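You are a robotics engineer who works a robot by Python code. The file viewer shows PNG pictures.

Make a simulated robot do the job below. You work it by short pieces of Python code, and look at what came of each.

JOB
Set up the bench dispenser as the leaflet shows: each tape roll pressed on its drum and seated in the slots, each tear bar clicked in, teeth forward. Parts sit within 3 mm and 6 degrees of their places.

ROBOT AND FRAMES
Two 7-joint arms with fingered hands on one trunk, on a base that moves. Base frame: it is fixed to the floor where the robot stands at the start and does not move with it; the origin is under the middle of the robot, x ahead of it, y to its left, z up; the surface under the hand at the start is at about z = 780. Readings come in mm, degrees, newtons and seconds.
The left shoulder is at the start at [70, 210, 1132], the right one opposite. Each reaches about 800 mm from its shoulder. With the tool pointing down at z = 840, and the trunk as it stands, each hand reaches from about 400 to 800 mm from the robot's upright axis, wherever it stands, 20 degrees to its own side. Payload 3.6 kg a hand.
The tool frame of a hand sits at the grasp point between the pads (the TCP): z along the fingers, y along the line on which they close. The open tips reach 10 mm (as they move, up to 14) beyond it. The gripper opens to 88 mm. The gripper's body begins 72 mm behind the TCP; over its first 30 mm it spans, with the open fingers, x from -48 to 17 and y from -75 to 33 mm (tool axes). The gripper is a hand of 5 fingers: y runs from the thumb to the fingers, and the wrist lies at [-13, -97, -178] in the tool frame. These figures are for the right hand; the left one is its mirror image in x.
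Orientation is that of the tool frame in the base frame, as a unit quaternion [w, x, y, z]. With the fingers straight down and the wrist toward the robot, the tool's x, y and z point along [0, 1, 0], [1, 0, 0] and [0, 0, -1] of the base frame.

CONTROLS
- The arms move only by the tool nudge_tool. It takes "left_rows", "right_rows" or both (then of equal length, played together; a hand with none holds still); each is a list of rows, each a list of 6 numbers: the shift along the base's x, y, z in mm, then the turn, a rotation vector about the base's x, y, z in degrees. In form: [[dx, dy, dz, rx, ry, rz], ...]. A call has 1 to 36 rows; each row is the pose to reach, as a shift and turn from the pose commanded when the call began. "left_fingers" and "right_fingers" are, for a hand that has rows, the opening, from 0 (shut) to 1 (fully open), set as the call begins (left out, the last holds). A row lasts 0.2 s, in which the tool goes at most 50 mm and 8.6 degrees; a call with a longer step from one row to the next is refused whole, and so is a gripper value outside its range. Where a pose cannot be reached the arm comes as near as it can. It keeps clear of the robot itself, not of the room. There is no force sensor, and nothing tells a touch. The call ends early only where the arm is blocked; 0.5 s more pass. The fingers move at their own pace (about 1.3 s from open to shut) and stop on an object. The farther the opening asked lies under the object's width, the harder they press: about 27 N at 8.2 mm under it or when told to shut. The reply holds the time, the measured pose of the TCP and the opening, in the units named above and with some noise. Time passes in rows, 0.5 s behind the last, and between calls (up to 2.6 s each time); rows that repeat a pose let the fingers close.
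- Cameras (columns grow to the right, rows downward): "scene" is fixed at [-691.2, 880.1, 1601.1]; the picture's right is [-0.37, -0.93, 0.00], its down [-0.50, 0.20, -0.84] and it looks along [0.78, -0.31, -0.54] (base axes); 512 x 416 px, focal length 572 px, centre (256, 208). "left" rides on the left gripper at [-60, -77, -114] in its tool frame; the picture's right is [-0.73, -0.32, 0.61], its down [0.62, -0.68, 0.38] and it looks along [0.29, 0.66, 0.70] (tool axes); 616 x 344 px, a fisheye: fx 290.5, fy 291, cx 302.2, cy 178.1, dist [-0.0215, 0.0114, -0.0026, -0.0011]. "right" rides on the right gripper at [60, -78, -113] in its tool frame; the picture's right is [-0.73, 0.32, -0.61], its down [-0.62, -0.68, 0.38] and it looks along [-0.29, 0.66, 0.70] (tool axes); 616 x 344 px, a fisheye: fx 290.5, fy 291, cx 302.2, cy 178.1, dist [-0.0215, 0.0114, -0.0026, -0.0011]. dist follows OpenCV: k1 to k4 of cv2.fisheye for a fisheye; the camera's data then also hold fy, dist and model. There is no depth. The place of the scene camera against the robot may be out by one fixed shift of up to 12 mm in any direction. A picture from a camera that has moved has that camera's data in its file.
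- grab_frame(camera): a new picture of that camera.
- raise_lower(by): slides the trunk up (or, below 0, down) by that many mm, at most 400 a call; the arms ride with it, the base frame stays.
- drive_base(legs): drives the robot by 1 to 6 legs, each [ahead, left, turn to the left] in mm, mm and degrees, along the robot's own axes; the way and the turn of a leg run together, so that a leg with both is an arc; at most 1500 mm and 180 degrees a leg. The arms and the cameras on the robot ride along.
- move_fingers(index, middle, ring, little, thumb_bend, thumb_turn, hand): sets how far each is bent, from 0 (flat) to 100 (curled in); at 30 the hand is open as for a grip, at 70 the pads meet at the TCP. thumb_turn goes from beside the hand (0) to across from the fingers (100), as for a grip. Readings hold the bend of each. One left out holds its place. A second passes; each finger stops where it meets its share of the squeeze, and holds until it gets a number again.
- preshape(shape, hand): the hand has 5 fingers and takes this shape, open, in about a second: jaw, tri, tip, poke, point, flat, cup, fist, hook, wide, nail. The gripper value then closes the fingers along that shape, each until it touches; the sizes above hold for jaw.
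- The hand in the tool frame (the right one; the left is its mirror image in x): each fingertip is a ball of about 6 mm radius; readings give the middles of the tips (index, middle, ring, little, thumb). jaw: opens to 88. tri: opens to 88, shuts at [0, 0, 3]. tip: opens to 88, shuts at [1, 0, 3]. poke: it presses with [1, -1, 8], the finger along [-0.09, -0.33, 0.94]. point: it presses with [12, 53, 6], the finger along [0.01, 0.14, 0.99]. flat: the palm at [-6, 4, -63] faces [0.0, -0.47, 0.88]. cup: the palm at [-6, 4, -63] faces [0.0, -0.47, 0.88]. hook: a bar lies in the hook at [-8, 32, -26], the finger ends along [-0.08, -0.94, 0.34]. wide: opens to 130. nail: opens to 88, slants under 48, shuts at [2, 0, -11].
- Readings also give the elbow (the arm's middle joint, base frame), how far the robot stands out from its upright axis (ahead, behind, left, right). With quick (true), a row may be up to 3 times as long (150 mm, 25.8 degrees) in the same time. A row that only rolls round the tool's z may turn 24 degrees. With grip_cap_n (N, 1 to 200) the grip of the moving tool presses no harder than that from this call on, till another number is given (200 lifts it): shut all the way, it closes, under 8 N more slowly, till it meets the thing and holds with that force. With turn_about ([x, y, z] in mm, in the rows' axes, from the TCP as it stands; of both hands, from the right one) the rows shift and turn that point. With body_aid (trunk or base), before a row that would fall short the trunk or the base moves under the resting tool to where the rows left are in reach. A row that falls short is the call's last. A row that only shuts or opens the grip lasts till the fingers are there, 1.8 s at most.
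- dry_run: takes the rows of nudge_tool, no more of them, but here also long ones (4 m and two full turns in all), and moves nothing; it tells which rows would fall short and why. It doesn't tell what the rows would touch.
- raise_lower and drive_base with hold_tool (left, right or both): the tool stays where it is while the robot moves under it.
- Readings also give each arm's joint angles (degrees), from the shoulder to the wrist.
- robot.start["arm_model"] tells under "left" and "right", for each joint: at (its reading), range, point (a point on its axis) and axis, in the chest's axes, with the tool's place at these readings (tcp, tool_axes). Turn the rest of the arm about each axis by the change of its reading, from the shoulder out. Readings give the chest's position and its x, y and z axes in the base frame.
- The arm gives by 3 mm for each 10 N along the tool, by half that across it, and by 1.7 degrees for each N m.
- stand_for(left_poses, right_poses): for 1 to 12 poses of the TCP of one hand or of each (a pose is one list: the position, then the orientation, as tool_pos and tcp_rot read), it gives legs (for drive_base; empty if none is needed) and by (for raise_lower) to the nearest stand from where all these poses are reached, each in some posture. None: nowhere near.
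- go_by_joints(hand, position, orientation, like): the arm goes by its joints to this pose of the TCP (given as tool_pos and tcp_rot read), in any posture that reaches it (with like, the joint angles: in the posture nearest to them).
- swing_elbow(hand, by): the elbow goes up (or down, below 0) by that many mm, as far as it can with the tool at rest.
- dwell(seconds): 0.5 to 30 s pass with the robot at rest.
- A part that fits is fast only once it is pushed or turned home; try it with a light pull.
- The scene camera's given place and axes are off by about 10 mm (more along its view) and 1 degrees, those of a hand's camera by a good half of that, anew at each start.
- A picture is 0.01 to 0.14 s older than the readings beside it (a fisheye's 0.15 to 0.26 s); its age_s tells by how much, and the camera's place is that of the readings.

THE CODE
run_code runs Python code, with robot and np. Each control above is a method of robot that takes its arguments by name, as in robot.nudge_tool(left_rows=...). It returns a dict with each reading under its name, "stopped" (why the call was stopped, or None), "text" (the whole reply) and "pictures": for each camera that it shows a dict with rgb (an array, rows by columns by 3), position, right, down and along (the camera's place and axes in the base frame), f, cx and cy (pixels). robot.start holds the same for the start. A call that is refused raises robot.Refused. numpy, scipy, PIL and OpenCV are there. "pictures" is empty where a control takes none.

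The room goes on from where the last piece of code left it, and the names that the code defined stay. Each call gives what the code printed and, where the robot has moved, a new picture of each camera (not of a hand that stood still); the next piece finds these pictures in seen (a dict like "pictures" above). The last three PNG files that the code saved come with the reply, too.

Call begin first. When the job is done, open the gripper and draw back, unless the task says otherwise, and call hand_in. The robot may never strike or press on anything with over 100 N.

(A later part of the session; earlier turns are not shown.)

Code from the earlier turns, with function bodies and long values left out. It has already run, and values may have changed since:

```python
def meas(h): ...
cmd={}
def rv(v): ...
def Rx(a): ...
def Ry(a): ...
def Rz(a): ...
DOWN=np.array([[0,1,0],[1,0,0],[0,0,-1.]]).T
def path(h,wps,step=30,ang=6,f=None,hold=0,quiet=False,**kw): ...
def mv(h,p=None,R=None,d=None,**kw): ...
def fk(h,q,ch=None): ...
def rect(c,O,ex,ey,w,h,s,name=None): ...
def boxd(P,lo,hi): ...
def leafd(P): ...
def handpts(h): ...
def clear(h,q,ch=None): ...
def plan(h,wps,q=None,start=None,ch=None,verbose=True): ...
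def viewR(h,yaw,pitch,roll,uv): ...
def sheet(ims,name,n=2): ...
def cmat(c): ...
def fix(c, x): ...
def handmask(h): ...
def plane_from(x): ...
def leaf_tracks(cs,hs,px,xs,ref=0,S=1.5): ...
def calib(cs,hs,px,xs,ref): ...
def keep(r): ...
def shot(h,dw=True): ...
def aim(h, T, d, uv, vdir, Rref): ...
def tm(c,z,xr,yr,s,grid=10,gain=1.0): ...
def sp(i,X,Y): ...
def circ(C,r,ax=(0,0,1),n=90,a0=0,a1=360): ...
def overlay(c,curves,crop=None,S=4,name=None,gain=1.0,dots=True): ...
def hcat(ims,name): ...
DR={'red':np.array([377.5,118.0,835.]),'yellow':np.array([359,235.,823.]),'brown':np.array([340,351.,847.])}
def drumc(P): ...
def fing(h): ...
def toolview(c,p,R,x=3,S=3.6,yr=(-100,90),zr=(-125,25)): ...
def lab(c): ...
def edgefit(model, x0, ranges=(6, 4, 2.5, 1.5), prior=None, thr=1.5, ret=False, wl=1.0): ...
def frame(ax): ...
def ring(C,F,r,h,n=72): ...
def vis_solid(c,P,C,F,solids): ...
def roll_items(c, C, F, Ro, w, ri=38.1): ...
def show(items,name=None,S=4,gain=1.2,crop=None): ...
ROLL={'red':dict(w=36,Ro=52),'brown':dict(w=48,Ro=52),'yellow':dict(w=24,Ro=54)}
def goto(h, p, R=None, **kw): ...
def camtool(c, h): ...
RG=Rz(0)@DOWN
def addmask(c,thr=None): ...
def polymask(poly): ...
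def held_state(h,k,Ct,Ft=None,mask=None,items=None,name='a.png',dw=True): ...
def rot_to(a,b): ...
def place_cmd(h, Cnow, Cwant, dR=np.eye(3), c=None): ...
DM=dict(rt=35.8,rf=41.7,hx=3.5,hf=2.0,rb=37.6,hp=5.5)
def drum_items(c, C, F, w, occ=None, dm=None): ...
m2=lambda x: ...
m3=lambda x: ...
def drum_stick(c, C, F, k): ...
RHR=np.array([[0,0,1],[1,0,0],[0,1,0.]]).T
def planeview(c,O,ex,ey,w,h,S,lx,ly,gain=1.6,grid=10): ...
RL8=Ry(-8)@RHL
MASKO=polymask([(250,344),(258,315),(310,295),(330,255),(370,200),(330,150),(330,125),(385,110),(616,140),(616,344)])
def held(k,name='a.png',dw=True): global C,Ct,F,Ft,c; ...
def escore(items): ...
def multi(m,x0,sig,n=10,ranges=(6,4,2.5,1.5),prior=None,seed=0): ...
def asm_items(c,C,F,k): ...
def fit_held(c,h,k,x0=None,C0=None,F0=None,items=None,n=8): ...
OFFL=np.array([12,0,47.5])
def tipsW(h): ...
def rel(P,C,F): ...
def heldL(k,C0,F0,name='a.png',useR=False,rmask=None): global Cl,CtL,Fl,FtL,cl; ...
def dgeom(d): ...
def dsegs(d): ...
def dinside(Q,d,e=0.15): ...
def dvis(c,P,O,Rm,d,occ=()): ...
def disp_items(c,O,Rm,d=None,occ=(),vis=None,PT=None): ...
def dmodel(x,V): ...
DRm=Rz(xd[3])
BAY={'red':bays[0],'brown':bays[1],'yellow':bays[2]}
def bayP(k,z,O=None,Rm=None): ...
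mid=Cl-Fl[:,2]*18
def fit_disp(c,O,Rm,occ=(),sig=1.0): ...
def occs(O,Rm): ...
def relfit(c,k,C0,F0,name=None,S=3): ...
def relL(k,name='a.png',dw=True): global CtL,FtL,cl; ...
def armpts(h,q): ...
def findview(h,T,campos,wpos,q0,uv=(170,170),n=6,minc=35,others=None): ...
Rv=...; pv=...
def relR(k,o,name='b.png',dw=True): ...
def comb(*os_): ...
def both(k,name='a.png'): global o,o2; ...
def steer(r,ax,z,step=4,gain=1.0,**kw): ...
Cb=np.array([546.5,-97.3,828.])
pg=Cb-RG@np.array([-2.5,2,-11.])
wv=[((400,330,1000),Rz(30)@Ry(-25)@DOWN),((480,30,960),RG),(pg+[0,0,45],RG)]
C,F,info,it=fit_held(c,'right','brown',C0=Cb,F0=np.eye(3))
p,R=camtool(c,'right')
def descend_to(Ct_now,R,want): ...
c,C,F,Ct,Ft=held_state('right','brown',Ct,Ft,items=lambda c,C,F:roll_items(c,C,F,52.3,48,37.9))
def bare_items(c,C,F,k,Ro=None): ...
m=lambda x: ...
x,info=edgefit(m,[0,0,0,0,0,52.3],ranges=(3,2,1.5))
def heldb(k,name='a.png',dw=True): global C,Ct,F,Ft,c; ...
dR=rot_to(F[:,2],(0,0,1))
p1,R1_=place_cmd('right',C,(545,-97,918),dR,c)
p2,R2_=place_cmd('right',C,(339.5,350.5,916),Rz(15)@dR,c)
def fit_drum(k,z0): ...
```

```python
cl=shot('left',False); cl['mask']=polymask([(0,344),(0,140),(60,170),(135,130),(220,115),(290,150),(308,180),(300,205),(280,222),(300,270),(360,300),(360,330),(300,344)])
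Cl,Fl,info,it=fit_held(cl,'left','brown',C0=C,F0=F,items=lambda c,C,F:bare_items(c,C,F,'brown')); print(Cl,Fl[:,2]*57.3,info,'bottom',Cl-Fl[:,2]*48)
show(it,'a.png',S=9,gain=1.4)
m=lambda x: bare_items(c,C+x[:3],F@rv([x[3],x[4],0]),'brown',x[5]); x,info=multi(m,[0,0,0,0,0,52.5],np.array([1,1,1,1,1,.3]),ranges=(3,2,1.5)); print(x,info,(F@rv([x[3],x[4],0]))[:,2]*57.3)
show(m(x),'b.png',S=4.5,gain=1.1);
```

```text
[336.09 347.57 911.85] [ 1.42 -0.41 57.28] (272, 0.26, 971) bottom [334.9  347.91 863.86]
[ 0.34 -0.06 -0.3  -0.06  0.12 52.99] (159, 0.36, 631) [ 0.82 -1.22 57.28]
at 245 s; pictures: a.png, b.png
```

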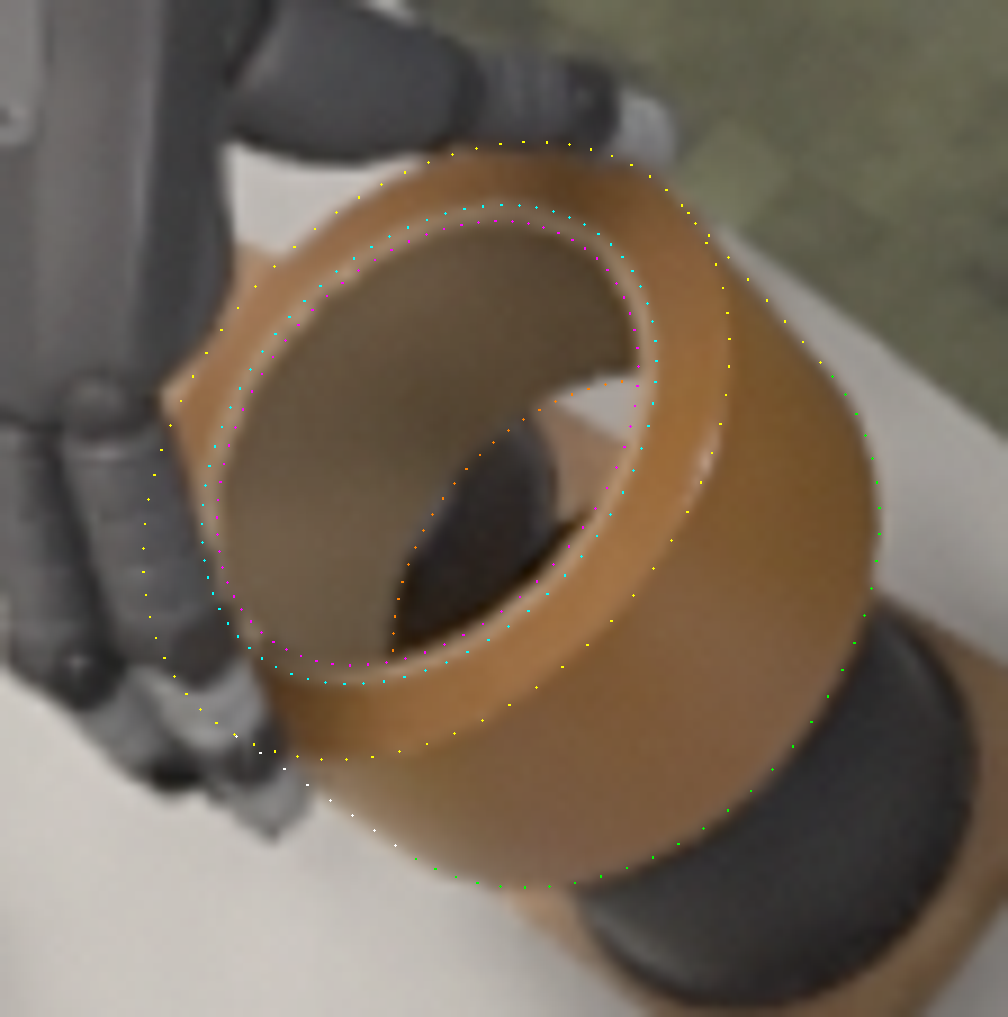

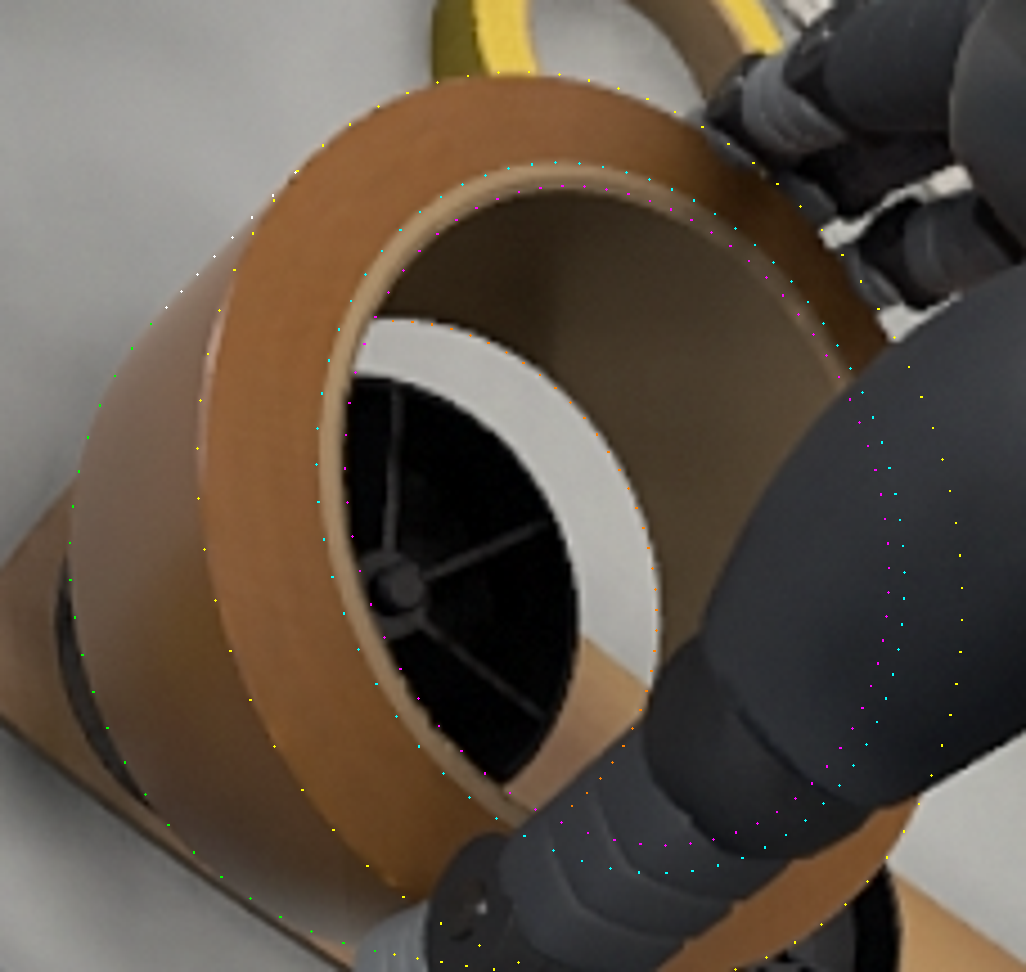

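```python
ROLL['brown']['Ro']=52.6
dR=rot_to((1.1,-0.7,57.3),(0,0,1)); B=np.array([336.7,351.3,867.4])
p1,R1_=place_cmd('right',B,(339.8,351.1,866),dR,c)
path('right',[(p1,R1_),(p1-[0,0,18],R1_)],step=5)
heldb('brown',None); xd_=fit_drum('brown',844)
```

```text
right pos [338.  354.8 889.6] err [-1.9  0.3  2.3] rot err [-0.6 -0.  -0.2] gap 95.8 q [95, 14, -110, 111, -132, 69, -84] elbow [ 247.   39. 1165.]
roll top [338.21 350.57 895.96] axis [-0.4 -0.9 57.3] in tool [-2.51 -1.86 -6.91] [ -0.4  -0.4 -57.3] (154, 0.36, 671)
right gap 95.7 bend [27.0, 27.0, 30.0, 32.0, 8.0, 97.0] tips [[5.0, 55.1, -0.3], [-9.6, 54.4, 1.8], [-22.8, 50.3, -0.4], [-35.3, 45.0, -15.2], [0.4, -58.9, -3.3]]
drum [339.9  351.02 843.98] (25, 0.01) roll bottom [338.58 351.35 847.97]
at 247 s; pictures: scene, right, a.png
```

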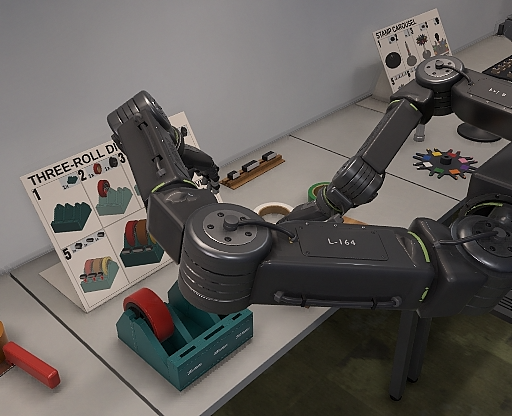

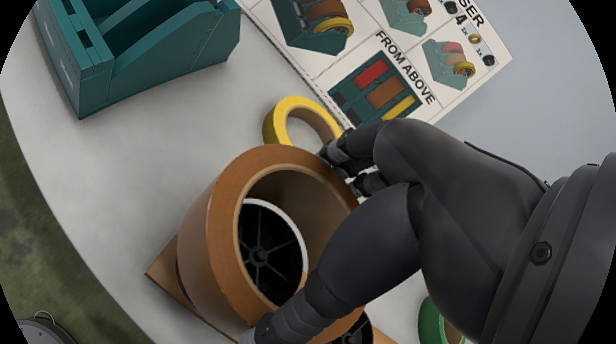

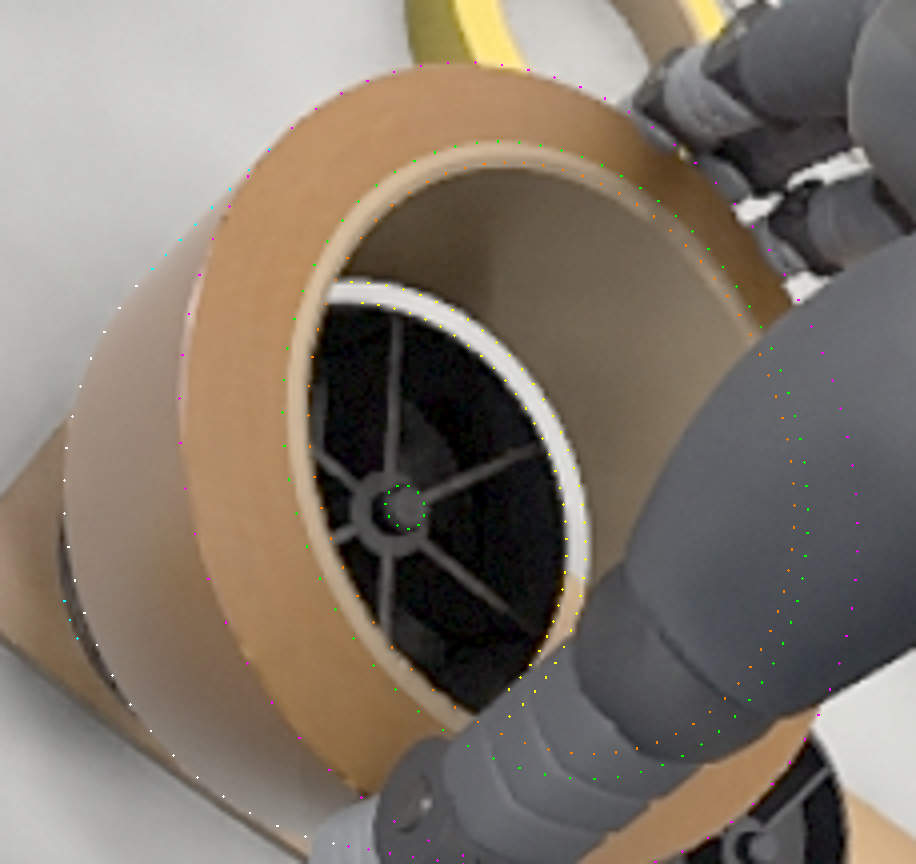

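```python
mv('right',d=(1.3,-0.2,0),quiet=True)
def slide(h,dzs,step=2.5,lim=3.0):
    e0=meas(h)[0][2]-cmd[h][0][2]
    for dz in dzs:
        mv(h,d=(0,0,dz),step=step); e=meas(h)[0][2]-cmd[h][0][2]-e0
        if e>lim: print('resistance',e); return False
    return True
slide('right',[-8,-8,-14,-14,-8],step=3)
held('brown')
x,info,it=drum_stick(c,C,F,'brown'); print('stick',x,info)
```

```text
right pos [339.4 353.6 881.6] err [-1.8 -0.7  2.3] rot err [-0.6 -0.  -0.2] gap 95.6 q [94, 14, -111, 111, -133, 69, -84] elbow [ 245.   41. 1160.]
right pos [340.  354.3 875.2] err [-1.1  0.   3.9] rot err [-0.6 -0.  -0.2] gap 95.6 q [94, 14, -112, 110, -134, 68, -83] elbow [ 249.   41. 1158.]
right pos [339.5 353.  860.4] err [-1.7 -1.2  3.1] rot err [-0.6 -0.  -0.2] gap 95.1 q [92, 14, -113, 109, -136, 68, -82] elbow [ 249.   43. 1150.]
right pos [340.1 353.4 846.5] err [-1.1 -0.9  3.2] rot err [-0.6 -0.  -0.2] gap 94.7 q [90, 13, -114, 108, -138, 67, -82] elbow [ 250.   47. 1139.]
right pos [339.2 353.2 838.6] err [-1.9 -1.   3.3] rot err [-0.6 -0.  -0.2] gap 94.8 q [89, 13, -114, 108, -139, 67, -82] elbow [ 244.   47. 1136.]
roll top [340.68 350.16 844.7 ] axis [-0.3 -0.  57.3] in tool [-2.5  -1.49 -6.41] [  0.3  -0.  -57.3] (144, 0.26, 518)
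right gap 94.6 bend [26.0, 27.0, 29.0, 32.0, 9.0, 97.0] tips [[4.9, 56.5, -1.1], [-9.6, 54.4, 1.8], [-22.8, 50.3, -0.4], [-35.3, 45.0, -15.2], [0.4, -58.9, -3.3]]
stick [ 2.75 33.3 ] (25, 0.42)
at 254 s; pictures: scene, right, a.png
```

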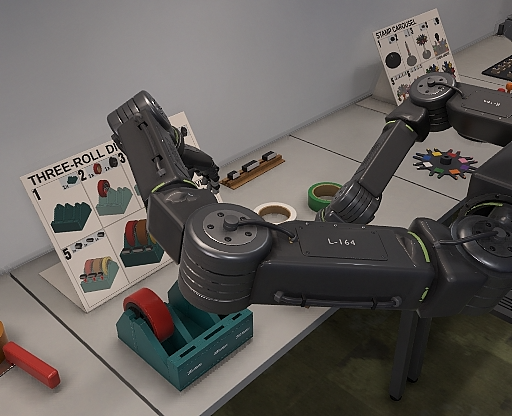

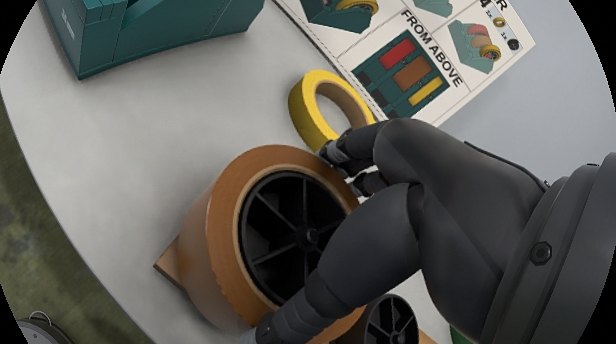

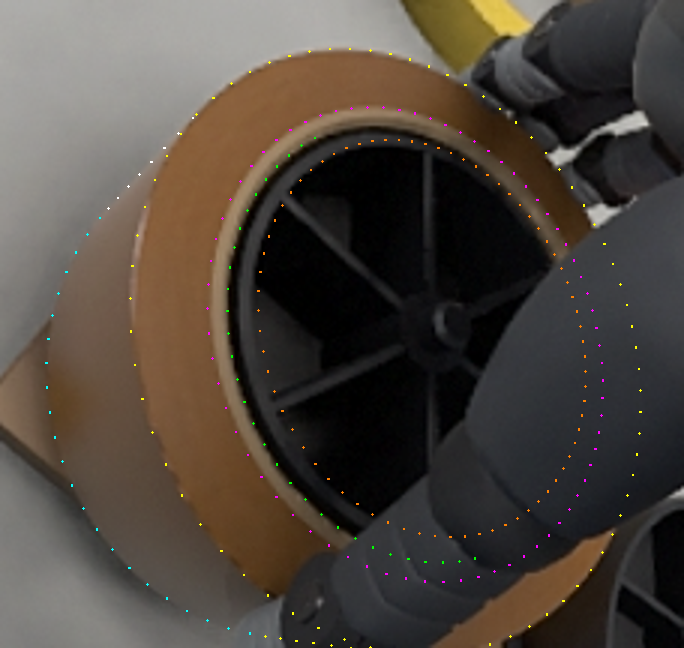

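```python
def drum_stick(c,C,F,k):
    def m(x):
        P,T=ring(C+F@np.r_[0,0,x[0]],F,33.9,0); return [(c,P,T,np.ones(len(P),bool))]
    x,info=multi(m,[1.0],np.array([1.5]),n=6,ranges=(2,1.5)); return x,info,m(x)
def press_home(k,base):
    mv('right',d=(0,0,0),f=0.0,grip_cap_n=27,quiet=True)
    for i in range(8):
        mv('right',d=(0,0,-3),step=1.5)
        e=meas('right')[0][2]-cmd['right'][0][2]-base
        if e>9.0: break
    mv('right',d=(0,0,0),hold=1,quiet=True)
    held(k,None,False); x,info,it=drum_stick(c,C,F,k); print('stick',x,info)
    mv('right',d=(0,0,e+5),step=3)
    held(k,None); x,info,it=drum_stick(c,C,F,k); print('stick',x,info)
    show(asm_items(c,C,F,k)[:3]+it,'a.png',S=4,gain=1.7)
press_home('brown',2.5)
```

```text
right pos [339.2 353.5 837.2] err [-1.9 -0.8  4.9] rot err [-0.6 -0.  -0.2] gap 92.7 q [89, 13, -114, 107, -140, 66, -82] elbow [ 250.   48. 1134.]
right pos [338.8 353.5 836.8] err [-2.3 -0.7  7.5] rot err [-0.7  0.  -0.2] gap 92.7 q [89, 13, -114, 107, -140, 66, -82] elbow [ 247.   48. 1131.]
right pos [339.6 355.8 834.8] err [-1.5  1.5  8.5] rot err [-0.6 -0.  -0.2] gap 92.7 q [89, 13, -114, 107, -140, 66, -82] elbow [ 247.   46. 1134.]
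right pos [339.6 355.7 834.5] err [-1.6  1.4 11.2] rot err [-0.6 -0.  -0.2] gap 92.7 q [89, 13, -114, 107, -140, 66, -82] elbow [ 247.   46. 1134.]
right pos [339.3 353.9 833.5] err [-1.9 -0.4 13.2] rot err [-0.6  0.4 -0.2] gap 94.6 q [89, 13, -114, 106, -139, 66, -82] elbow [ 250.   49. 1132.]
roll top [338.93 350.35 842.61] axis [-0.3  0.  57.3] in tool [-2.81 -0.39 -7.7 ] [  0.4  -0.5 -57.3] (135, 0.23, 532)
right gap 94.6 bend [26.0, 26.0, 28.0, 32.0, 18.0, 97.0] tips [[5.5, 55.7, -1.1], [-10.3, 55.7, 1.3], [-24.6, 51.8, -0.9], [-35.3, 45.0, -15.2], [-0.4, -58.1, -2.2]]
stick [3.02] (35, 0.32, 113)
right pos [339.1 355.5 838.3] err [-2.1  1.2  2.3] rot err [-0.7  0.  -0.2] gap 94.6 q [89, 13, -114, 108, -139, 67, -82] elbow [ 245.   48. 1137.]
roll top [341.51 351.2  844.68] axis [-1.3 -0.  57.3] in tool [-1.82  0.41 -5.7 ] [  0.6  -0.9 -57.3] (149, 0.2, 542)
right gap 94.5 bend [26.0, 26.0, 28.0, 32.0, 24.0, 96.0] tips [[5.5, 55.7, -1.1], [-10.3, 55.7, 1.3], [-24.6, 51.8, -0.9], [-35.3, 45.0, -15.2], [1.7, -57.7, -1.4]]
stick [2.05] (31, 0.0, 111)
at 261 s; pictures: scene, a.png
```

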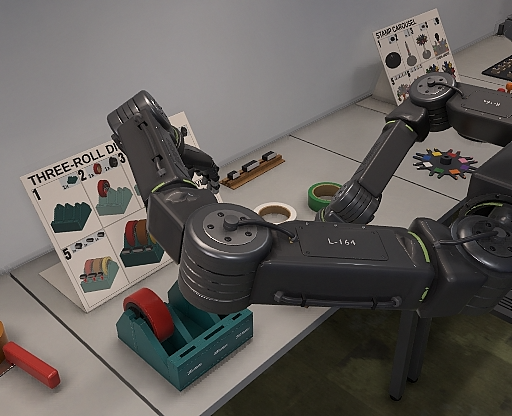

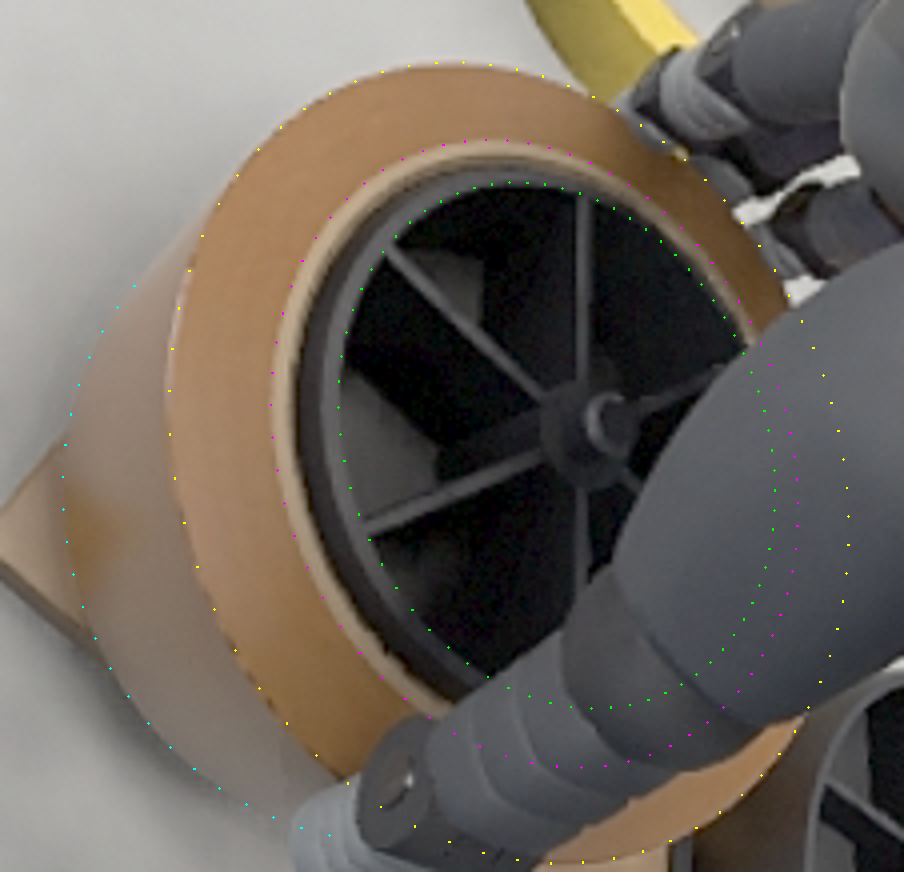

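```python
mv('right',d=(-1,0,-3.5),step=2,hold=1)
mv('right',d=(0,0,0),f=1.0,hold=3,quiet=True)
mv('right',d=(-1,0,-5.5),step=3,quiet=True)
mv('right',d=(0,0,0),f=0.0,hold=4,grip_cap_n=18)
Ct=np.array([-2.5,1,-9.5]); held('brown',None,False)
mv('right',d=(0,0,15),step=3.5)
Ct[2]=-7; held('brown',None); x,info,it=drum_stick(c,C,F,'brown'); print('stick',x,info)
show(asm_items(c,C,F,'brown')[:3]+it,'a.png',S=3.5,gain=1.7);
```

```text
right pos [338.7 354.2 836.5] err [-1.5 -0.   4. ] rot err [-0.7  0.  -0.2] gap 94.5 q [89, 13, -114, 108, -140, 67, -82] elbow [ 246.   46. 1133.]
right pos [339.2 353.7 830. ] err [ 0.1 -0.6  3. ] rot err [-0.7  0.  -0.2] gap 101.9 q [88, 13, -115, 107, -140, 67, -81] elbow [ 246.   49. 1130.]
roll top [340.22 351.63 840.69] axis [ 0.3 -0.1 57.3] in tool [ -2.93   1.01 -10.92] [  0.1   0.5 -57.3] (146, 0.22, 505)
right gap 101.9 bend [25.0, 26.0, 27.0, 30.0, 6.0, 97.0] tips [[5.0, 56.8, -3.5], [-9.9, 57.3, -0.1], [-22.7, 53.8, -0.8], [-36.0, 48.1, -15.6], [-0.2, -56.0, -1.6]]
right pos [337.2 354.6 844.6] err [-1.9  0.3  2.6] rot err [-0.7  0.  -0.2] gap 101.8 q [90, 13, -114, 108, -139, 67, -82] elbow [ 248.   45. 1141.]
roll top [340.66 350.18 853.51] axis [ 0.2  0.1 57.3] in tool [ -3.03   0.65 -10.53] [  0.3   0.5 -57.3] (140, 0.19, 510)
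right gap 101.8 bend [26.0, 26.0, 27.0, 30.0, 5.0, 97.0] tips [[4.9, 56.9, -2.5], [-9.1, 56.0, 0.5], [-22.7, 53.8, -0.8], [-36.0, 48.1, -15.6], [-0.7, -57.1, -3.0]]
stick [2.09] (31, 0.1, 104)
at 269 s; pictures: scene, right, a.png
```

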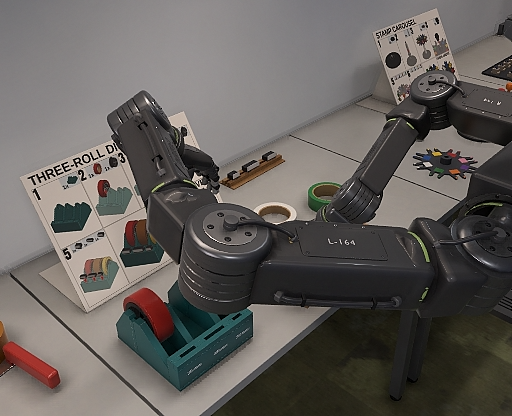

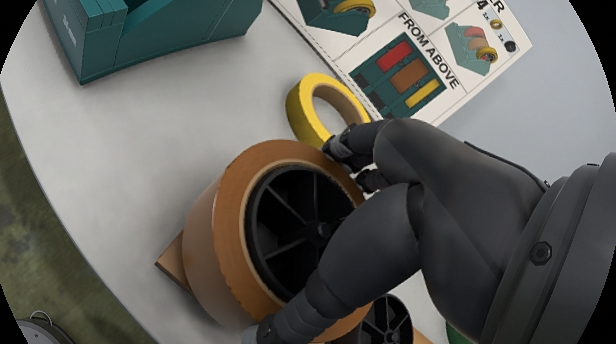

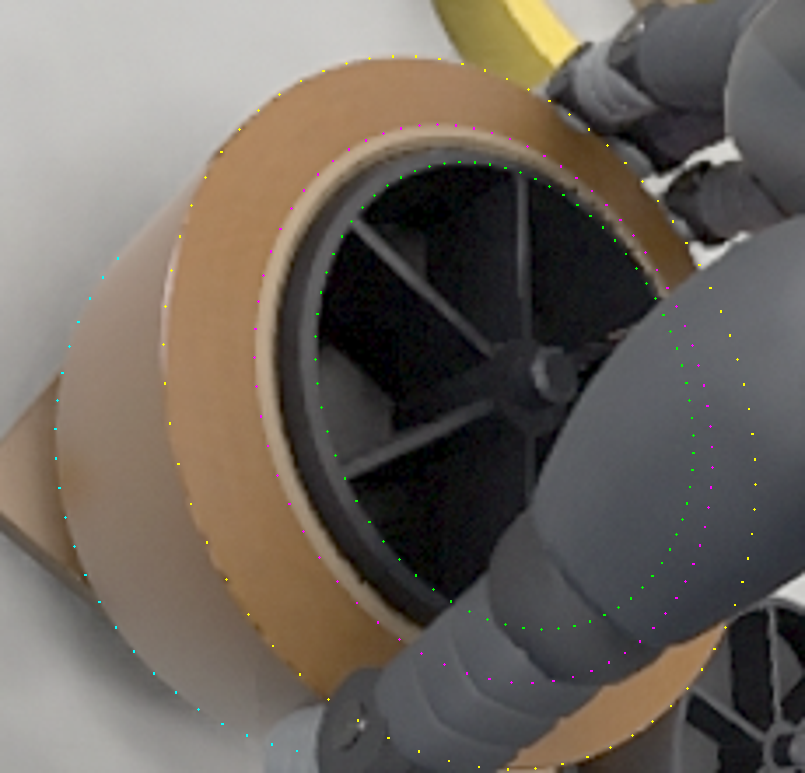

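```python
W1=[((345,350,890),cmd['right'][1],12),((430,310,930),Rx(45)@RG,14)]
plan('right',W1+[((440,360,950),RHR)])
path('right',W1,ang=4); held('brown',None)
assert Ct[2]<-4.5
path('right',[((440,360,950),RHR,14)],ang=4); held('brown',None)
MASKLO=polymask([(0,344),(0,140),(60,170),(135,130),(220,115),(290,150),(312,180),(300,205),(280,222),(300,270),(360,290),(360,330),(300,344)])
def left_over(k):
    global cl,Cl,Fl,mid
    w=ROLL[k]['w']; mid=C-F[:,2]*w/2
    dR=rot_to(F[:,2],(0,-1,0)); p1,R1_=place_cmd('right',mid,mid,dR,c); mv('right',p1,R1_,ang=1.5,quiet=True)
    goto('left',mid-RL8@OFFL+[0,0,48],RL8,step=22)
    held(k,None); mid=C-F[:,2]*w/2
    cl=shot('left',False); cl['mask']=MASKLO
    Cl,Fl,info,it=fit_held(cl,'left',k,C0=C,F0=F,items=lambda c,C,F:asm_items(c,C,F,k)); print(Cl,Fl[:,2]*57.3,info); show(it,'a.png',S=4)
    p,R=camtool(cl,'left'); print('mid in left tool',R.T@(Cl-Fl[:,2]*w/2-p))
left_over('brown')
```

```text
[345. 350. 890.] q [ 102.   12. -118.  110. -130.   61.  -79.] err 0.0 {'drums': 29}
[430. 310. 930.] q [  67.   38.  -80.  105. -137.   40.  -86.] err 0.0 {'drums': 37}
[440. 360. 950.] q [  36.   24.  -52.   91.  -91.    9. -136.] err 0.0 {'drums': 27, 'rolls': 48}
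right pos [428.8 307.4 933.8] err [-1.2 -2.6  3.8] rot err [-0.5  0.2 -0.1] gap 100.7 q [80, 39, -97, 105, -140, 33, -72] elbow [ 196.  -79. 1108.]
roll top [429.83 298.9  936.78] axis [  0.8 -38.7  42.3] in tool [-3.17  0.16 -9.95] [  1.9   0.6 -57.3] (143, 0.16, 580)
right gap 100.7 bend [26.0, 26.0, 28.0, 30.0, 5.0, 97.0] tips [[5.4, 55.8, -1.7], [-9.2, 55.8, 1.3], [-23.4, 53.5, -0.7], [-36.0, 48.1, -15.6], [-0.6, -58.3, -3.1]]
right pos [438.9 359.8 952. ] err [-1.1 -0.2  2. ] rot err [-0.3  0.  -0.1] gap 100.3 q [44, 29, -64, 91, -152, 0, -68] elbow [145. -35. 963.]
roll top [439.65 350.55 949.19] axis [  0.9 -57.2   3.4] in tool [-3.23 -0.03 -9.81] [  3.    0.9 -57.2] (140, 0.2, 518)
right gap 100.3 bend [27.0, 26.0, 28.0, 30.0, 5.0, 97.0] tips [[5.4, 55.8, -1.7], [-9.3, 56.4, 1.0], [-23.4, 53.5, -0.7], [-36.0, 48.1, -15.6], [-0.5, -57.2, -3.7]]
left pos [ 422.   374.7 1043.8] err [ 1.2 -0.2  0.4] rot err [ 0.1  0.1 -0.1] gap 76.4 q [104, 38, -99, 88, 123, -58, -49] elbow [ 196.  677. 1216.]
roll top [438.13 349.3  947.13] axis [  0.5 -57.3   0.8] in tool [-3.12 -1.18 -9.44] [  3.8   1.2 -57.2] (128, 0.21, 505)
right gap 98.9 bend [28.0, 27.0, 29.0, 30.0, 2.0, 97.0] tips [[4.8, 54.8, -0.9], [-9.8, 55.4, 0.7], [-23.0, 52.1, 0.6], [-36.0, 48.1, -15.6], [0.0, -59.9, -2.8]]
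[435.97 348.11 946.28] [  0.28 -57.28   1.33] (131, 0.23, 520)
mid in left tool [ 0.7   2.9  99.44]
at 281 s; pictures: scene, right, left, a.png
```

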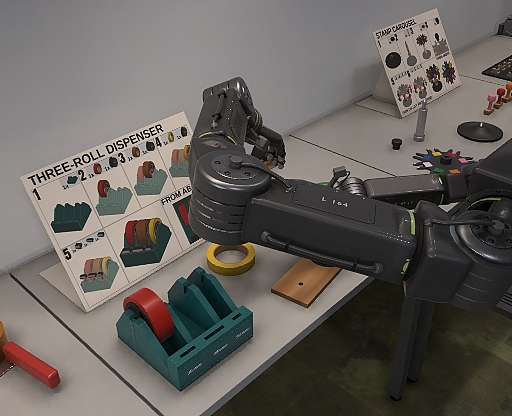

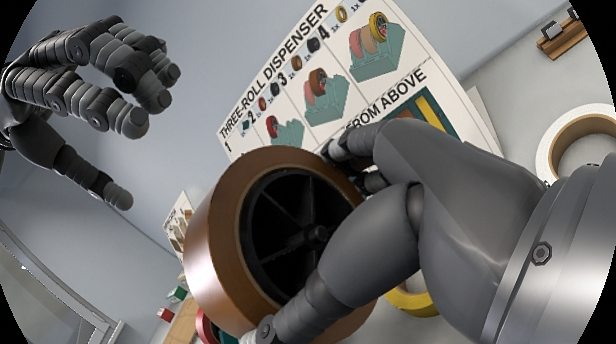

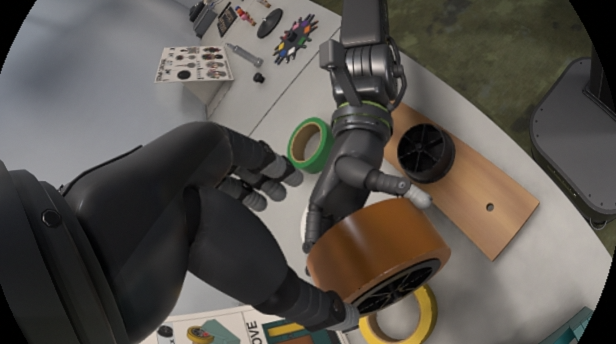

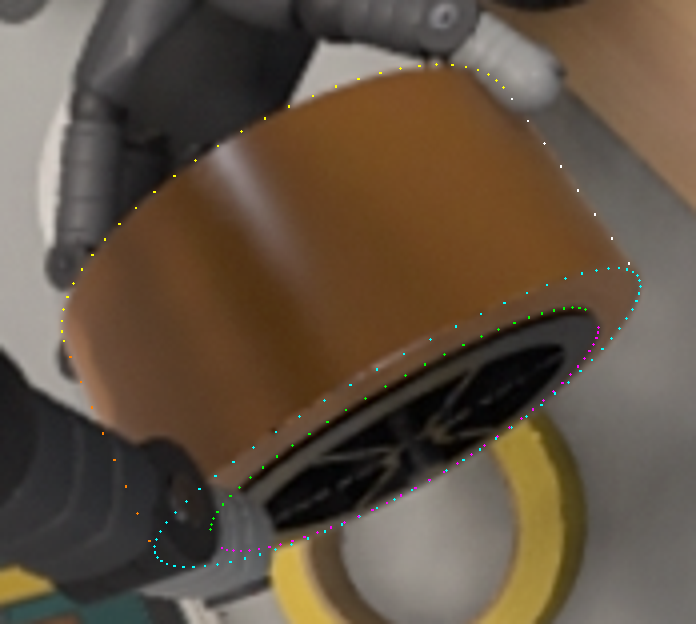

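```python
def left_take(k,off,cap=25):
    global cl,Cl,Fl
    w=ROLL[k]['w']; pL_,RL_=camtool(cl,'left'); d=(Cl-Fl[:,2]*w/2-RL_@np.array(off))-pL_; print(d)
    path('left',[(cmd['left'][0]+[d[0],d[1],-15],None,10),(cmd['left'][0]+d,None,8)])
    cl=shot('left'); cl['mask']=MASKLO
    Cl,Fl,info,it=fit_held(cl,'left',k,C0=Cl,F0=Fl,items=lambda c,C,F:asm_items(c,C,F,k)); p,R=camtool(cl,'left')
    e=R.T@(Cl-Fl[:,2]*w/2-p)-np.array(off); print('miss',e,info,Fl[:,2]*57.3)
    if np.abs(e).max()>3.5: show(it,'a.png',S=3.5); return False
    mv('left',d=R@e*0.8,quiet=True)
    mv('left',d=(0,0,0),f=0.0,hold=4,grip_cap_n=cap); fing('left')
    held(k,None); print(rel(tipsW('left'),C,F)); cl=shot('left',False)
    hcat([overlay(cl,[tipsW('left')],crop=(200,130,470,344),S=3,gain=1.5),overlay(c,[tipsW('left')],crop=(120,60,330,260),S=3.2,gain=1.4)],'a.png')
    return True
left_take('brown',(12,-0.5,47.5))
```

```text
[ -3.88  -3.5  -53.  ]
left pos [417.1 371.3 990.3] err [ 0.2 -0.2 -0.1] rot err [-0.1  0.  -0.1] gap 76.4 q [100, 38, -102, 91, 120, -52, -50] elbow [ 196.  678. 1198.]
miss [ 0.65  0.03 -0.14] (89, 0.22, 330) [  0.4  -57.29   1.1 ]
left pos [417.4 371.4 990.8] err [-0.1 -0.   0.2] rot err [-0.   0.2 -0.4] gap 35.3 q [100, 38, -102, 91, 120, -52, -50] elbow [ 201.  677. 1195.]
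left gap 35.3 bend [53.0, 53.0, 53.0, 60.0, 55.0, 100.0] tips [[-3.9, 25.3, 3.3], [8.9, 25.3, 2.7], [22.2, 24.7, -0.4], [36.4, 19.4, -9.9], [-1.2, -29.0, 3.4]]
roll top [438.38 349.13 946.78] axis [  0.9 -57.3   1.9] in tool [-3.29 -1.14 -9.49] [  5.    1.4 -57.1] (111, 0.23, 420)
right gap 98.8 bend [27.0, 27.0, 29.0, 30.0, 2.0, 97.0] tips [[4.8, 54.8, -0.9], [-9.8, 55.4, 0.7], [-22.7, 51.6, -0.4], [-36.0, 48.1, -15.6], [-0.7, -59.5, -2.9]]
[[ 47.08   4.39]
 [ 44.23   4.74]
 [ 47.55   4.57]
 [ 60.67  -0.07]
 [ 47.07 -49.8 ]]
at 287 s; pictures: scene, left, a.png
```

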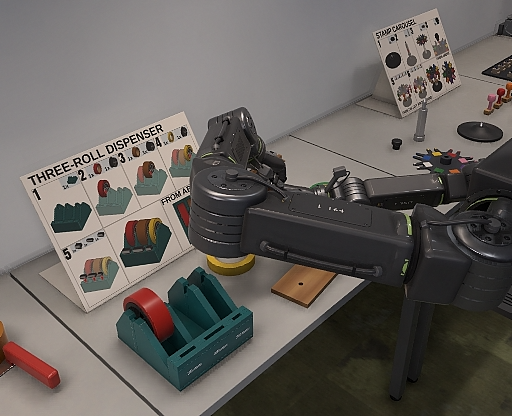

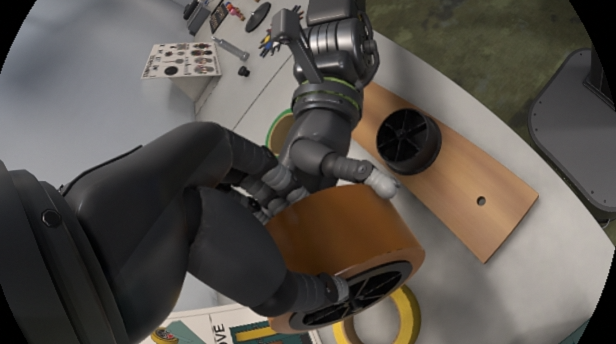

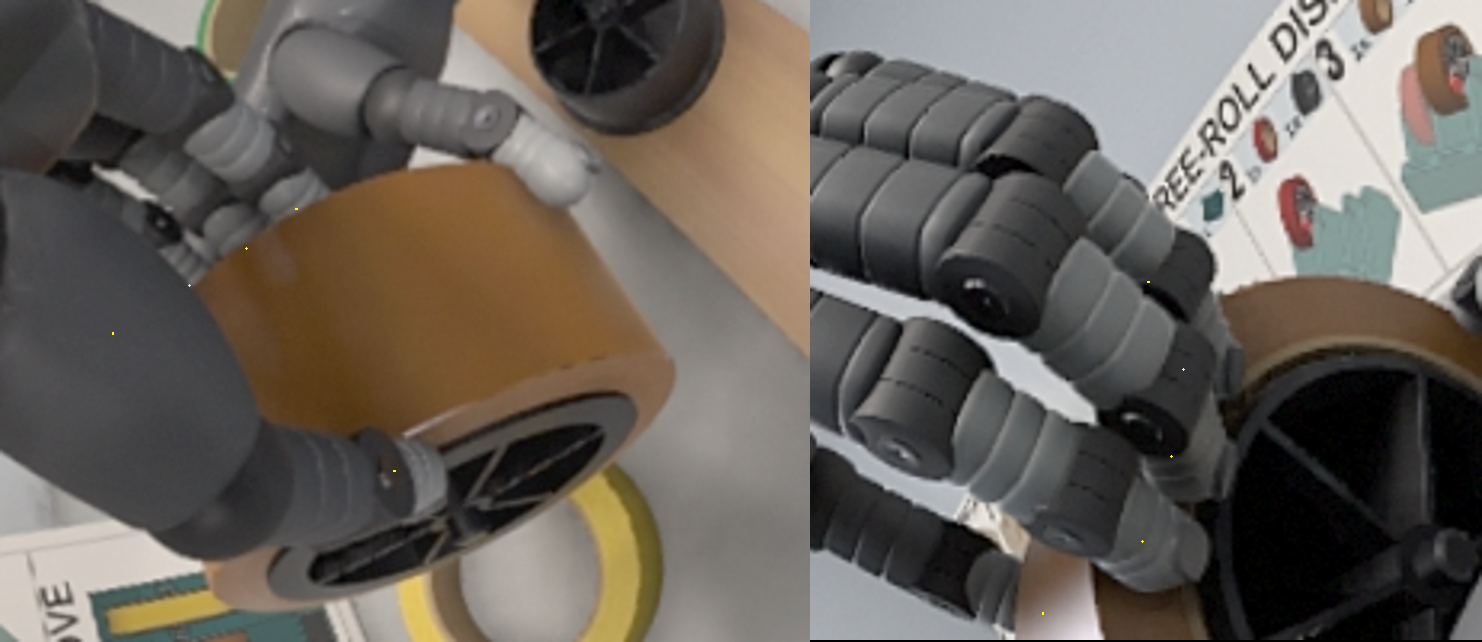

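```python
MASKL=polymask([(0,344),(0,140),(60,170),(135,130),(220,115),(290,155),(315,190),(310,202),(275,222),(290,268),(338,270),(352,280),(348,302),(300,312),(262,320),(240,344)])
def release_and_carry(k):
    global pv,Rv
    w=ROLL[k]['w']
    mv('right',d=(0,0,0),f=1.0,hold=3,quiet=True)
    mv('right',d=(0,-60,0),step=12); fing('left')
    heldL(k,Cl,Fl,'b.png')
    mid=Cl-Fl[:,2]*w/2; dR=rot_to(Fl[:,2],-DRm[:,1])
    pa,Ra=place_cmd('left',mid,(438,420,960),dR,cl); pb,_=place_cmd('left',mid,bayP(k,82),dR,cl); pc,_=place_cmd('left',mid,bayP(k,63),dR,cl)
    path('left',[(pa,Ra,15),(pb,Ra,20),(pc,Ra,10)])
    path('right',[((400,330,1000),Rz(30)@Ry(-25)@DOWN),(PV+[0,BAY[k]-BAY['red']-(w-36)/2,0],RV_)],step=25)
PV,RV_=pv.copy(),Rv.copy()
release_and_carry('brown')
r,ax=both('brown')
```

```text
right pos [439.7 299.1 952.2] err [-0.1 -0.7  3.1] rot err [-0.4  0.3  0.1] gap 129.5 q [44, 38, -68, 92, -142, -10, -71] elbow [129. -78. 986.]
left gap 34.2 bend [53.0, 53.0, 53.0, 60.0, 55.0, 100.0] tips [[-4.8, 24.6, 3.2], [10.2, 25.1, 3.2], [22.2, 24.7, -0.4], [36.4, 19.4, -9.9], [0.0, -30.0, 3.7]]
L: mid [434.62 372.2  943.32] axis [  0.6 -57.2   2.4] mid in tool [ 9.99 -0.23 49.08] [ 1.1 57.2 -2.2] (135, 0.22, 545)
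left pos [423.4 604.5 983.6] err [ 0.8  0.3 -0.9] rot err [-0.1  0.2 -0.1] gap 34.1 q [99, 59, -101, 78, 128, -72, -82] elbow [ 122.  758. 1181.]
right pos [389.3 461.5 961.6] err [-0.5 -0.1  1.8] rot err [-0.6 -0.  -0.3] gap 129.5 q [85, 8, -99, 103, -164, 64, -88] elbow [ 248.   71. 1121.]
rel to bay [-0.71 -0.11 63.73] axis x,z (deg) [-0.08  0.36] disp shift [ 0.5 -0.1  0.2] [-0.   -0.   -0.02] (135, 0.25, 553) (243, 0.23)
   mid in tool [ 8.49 -0.6  48.43] [ 1.1 57.2 -2.5]
rel to bay [ 0.45  2.07 63.98] axis x,z (deg) [0.16 0.11] disp shift [ 0.5 -1.3 -0.3] [0.05 0.03 0.01] (223, 0.27, 847) (338, 0.24)
  => rel [-1.31  0.48 64.85] axis [0.04 0.24]
at 302 s; pictures: scene, right, left, b.png, a.png
```

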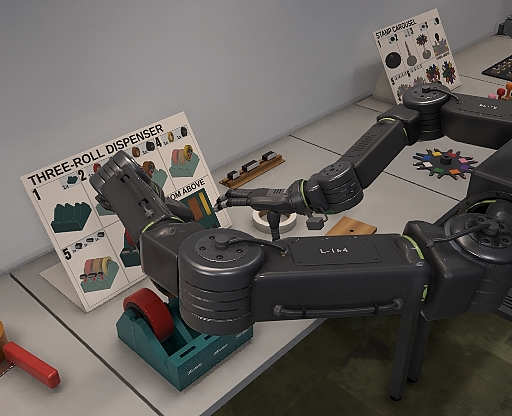

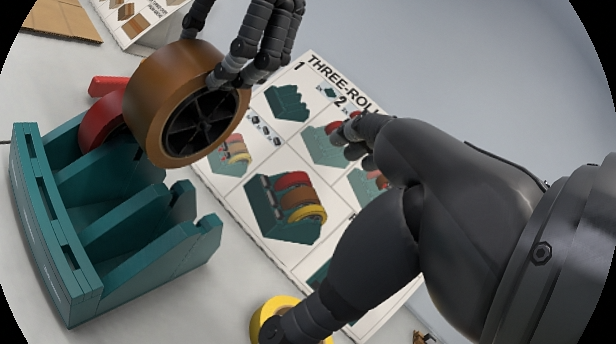

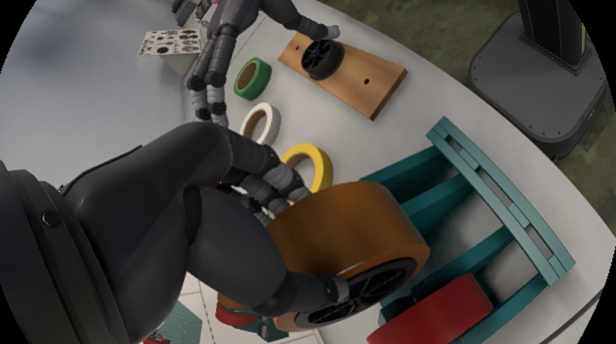

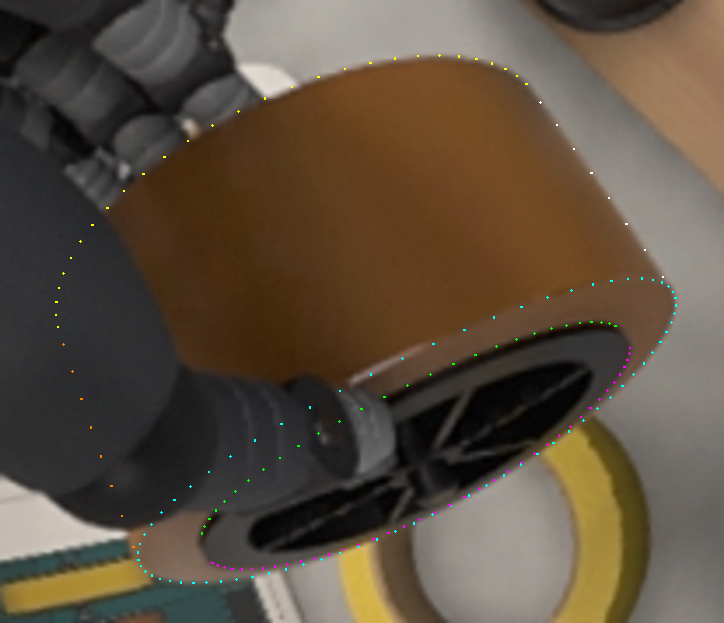

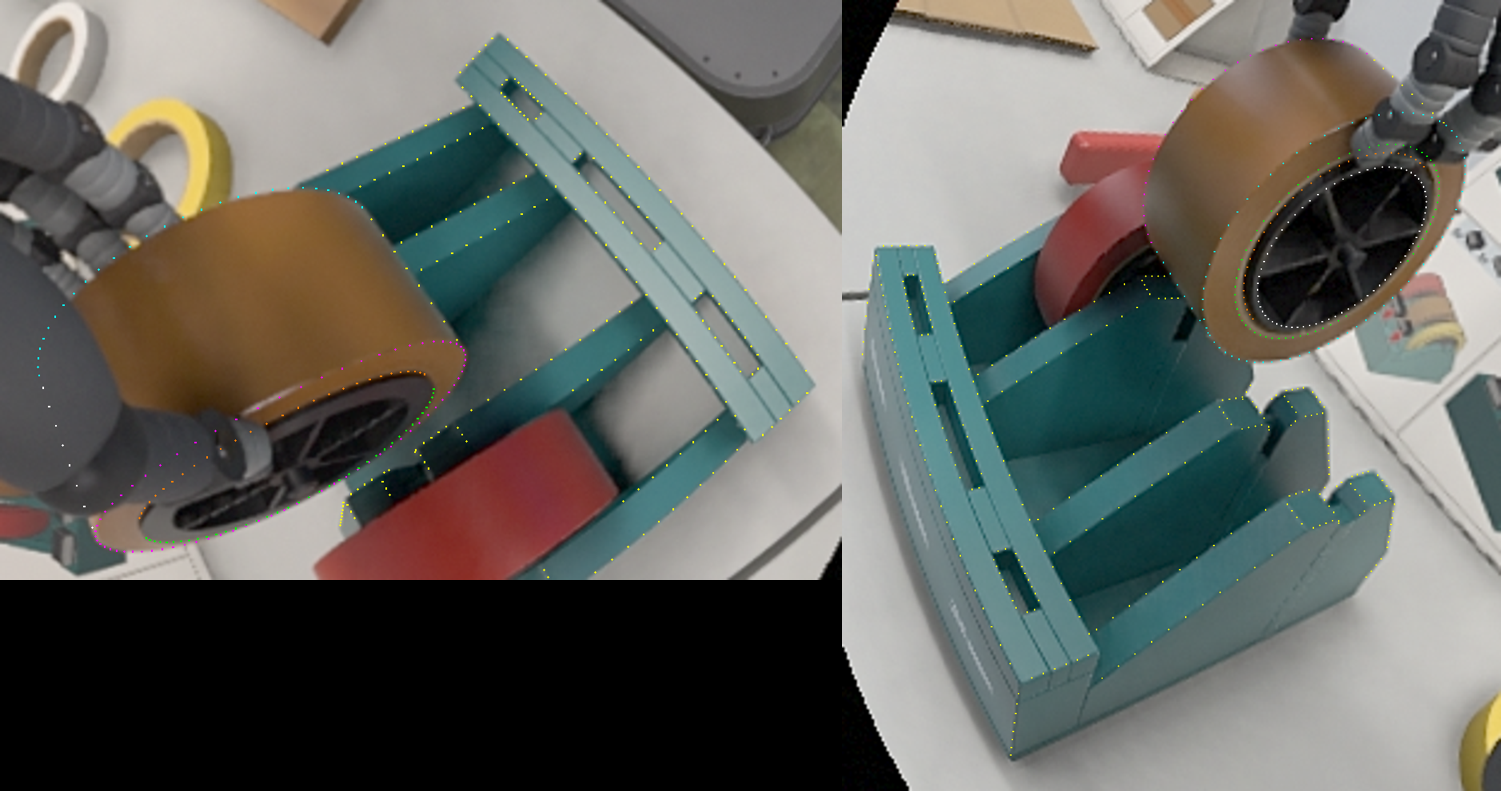

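```python
steer(r,ax,45)
r,ax=both('brown',None)
if np.abs(r[:2]).max()<1.5:
    steer(r,ax,30,step=2,gain=0.8)
    r,ax=both('brown')
```

```text
left pos [423.9 603.6 965.6] err [-0.1 -0.   0.9] rot err [-0.1 -0.1 -0.1] gap 34.0 q [97, 59, -101, 78, 127, -70, -83] elbow [ 126.  756. 1170.]
rel to bay [ 1.12 -1.25 43.47] axis x,z (deg) [0.01 0.12] disp shift [-0.  -0.6 -0.2] [ 0.03  0.02 -0.05] (136, 0.24, 522) (243, 0.23)
   mid in tool [ 8.5  -0.46 49.11] [ 1.1 57.2 -2.5]
rel to bay [ 2.07  0.75 44.23] axis x,z (deg) [0.12 0.2 ] disp shift [ 0.5 -1.4 -0.2] [ 0.08  0.01 -0.02] (202, 0.27, 759) (328, 0.24)
  => rel [ 0.42 -0.57 45.03] axis [0.06 0.16]
left pos [423.3 604.1 950.2] err [-0.2  0.2  0.6] rot err [-0.2 -0.1 -0.1] gap 34.0 q [95, 59, -101, 78, 127, -68, -84] elbow [ 127.  755. 1163.]
rel to bay [-0.15 -0.5  29.05] axis x,z (deg) [0.38 0.24] disp shift [-0.8  0.4 -1.2] [-0.02  0.07 -0.01] (108, 0.27, 413) (235, 0.21)
   mid in tool [ 8.5  -0.56 49.03] [ 1.5 57.2 -2.5]
rel to bay [ 1.02  2.06 29.53] axis x,z (deg) [0.43 0.2 ] disp shift [ 0.5 -1.4 -0.3] [ 0.08  0.03 -0.02] (171, 0.29, 618) (327, 0.24)
  => rel [-0.99  0.33 30.77] axis [0.41 0.22]
at 307 s; pictures: scene, left, a.png
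```

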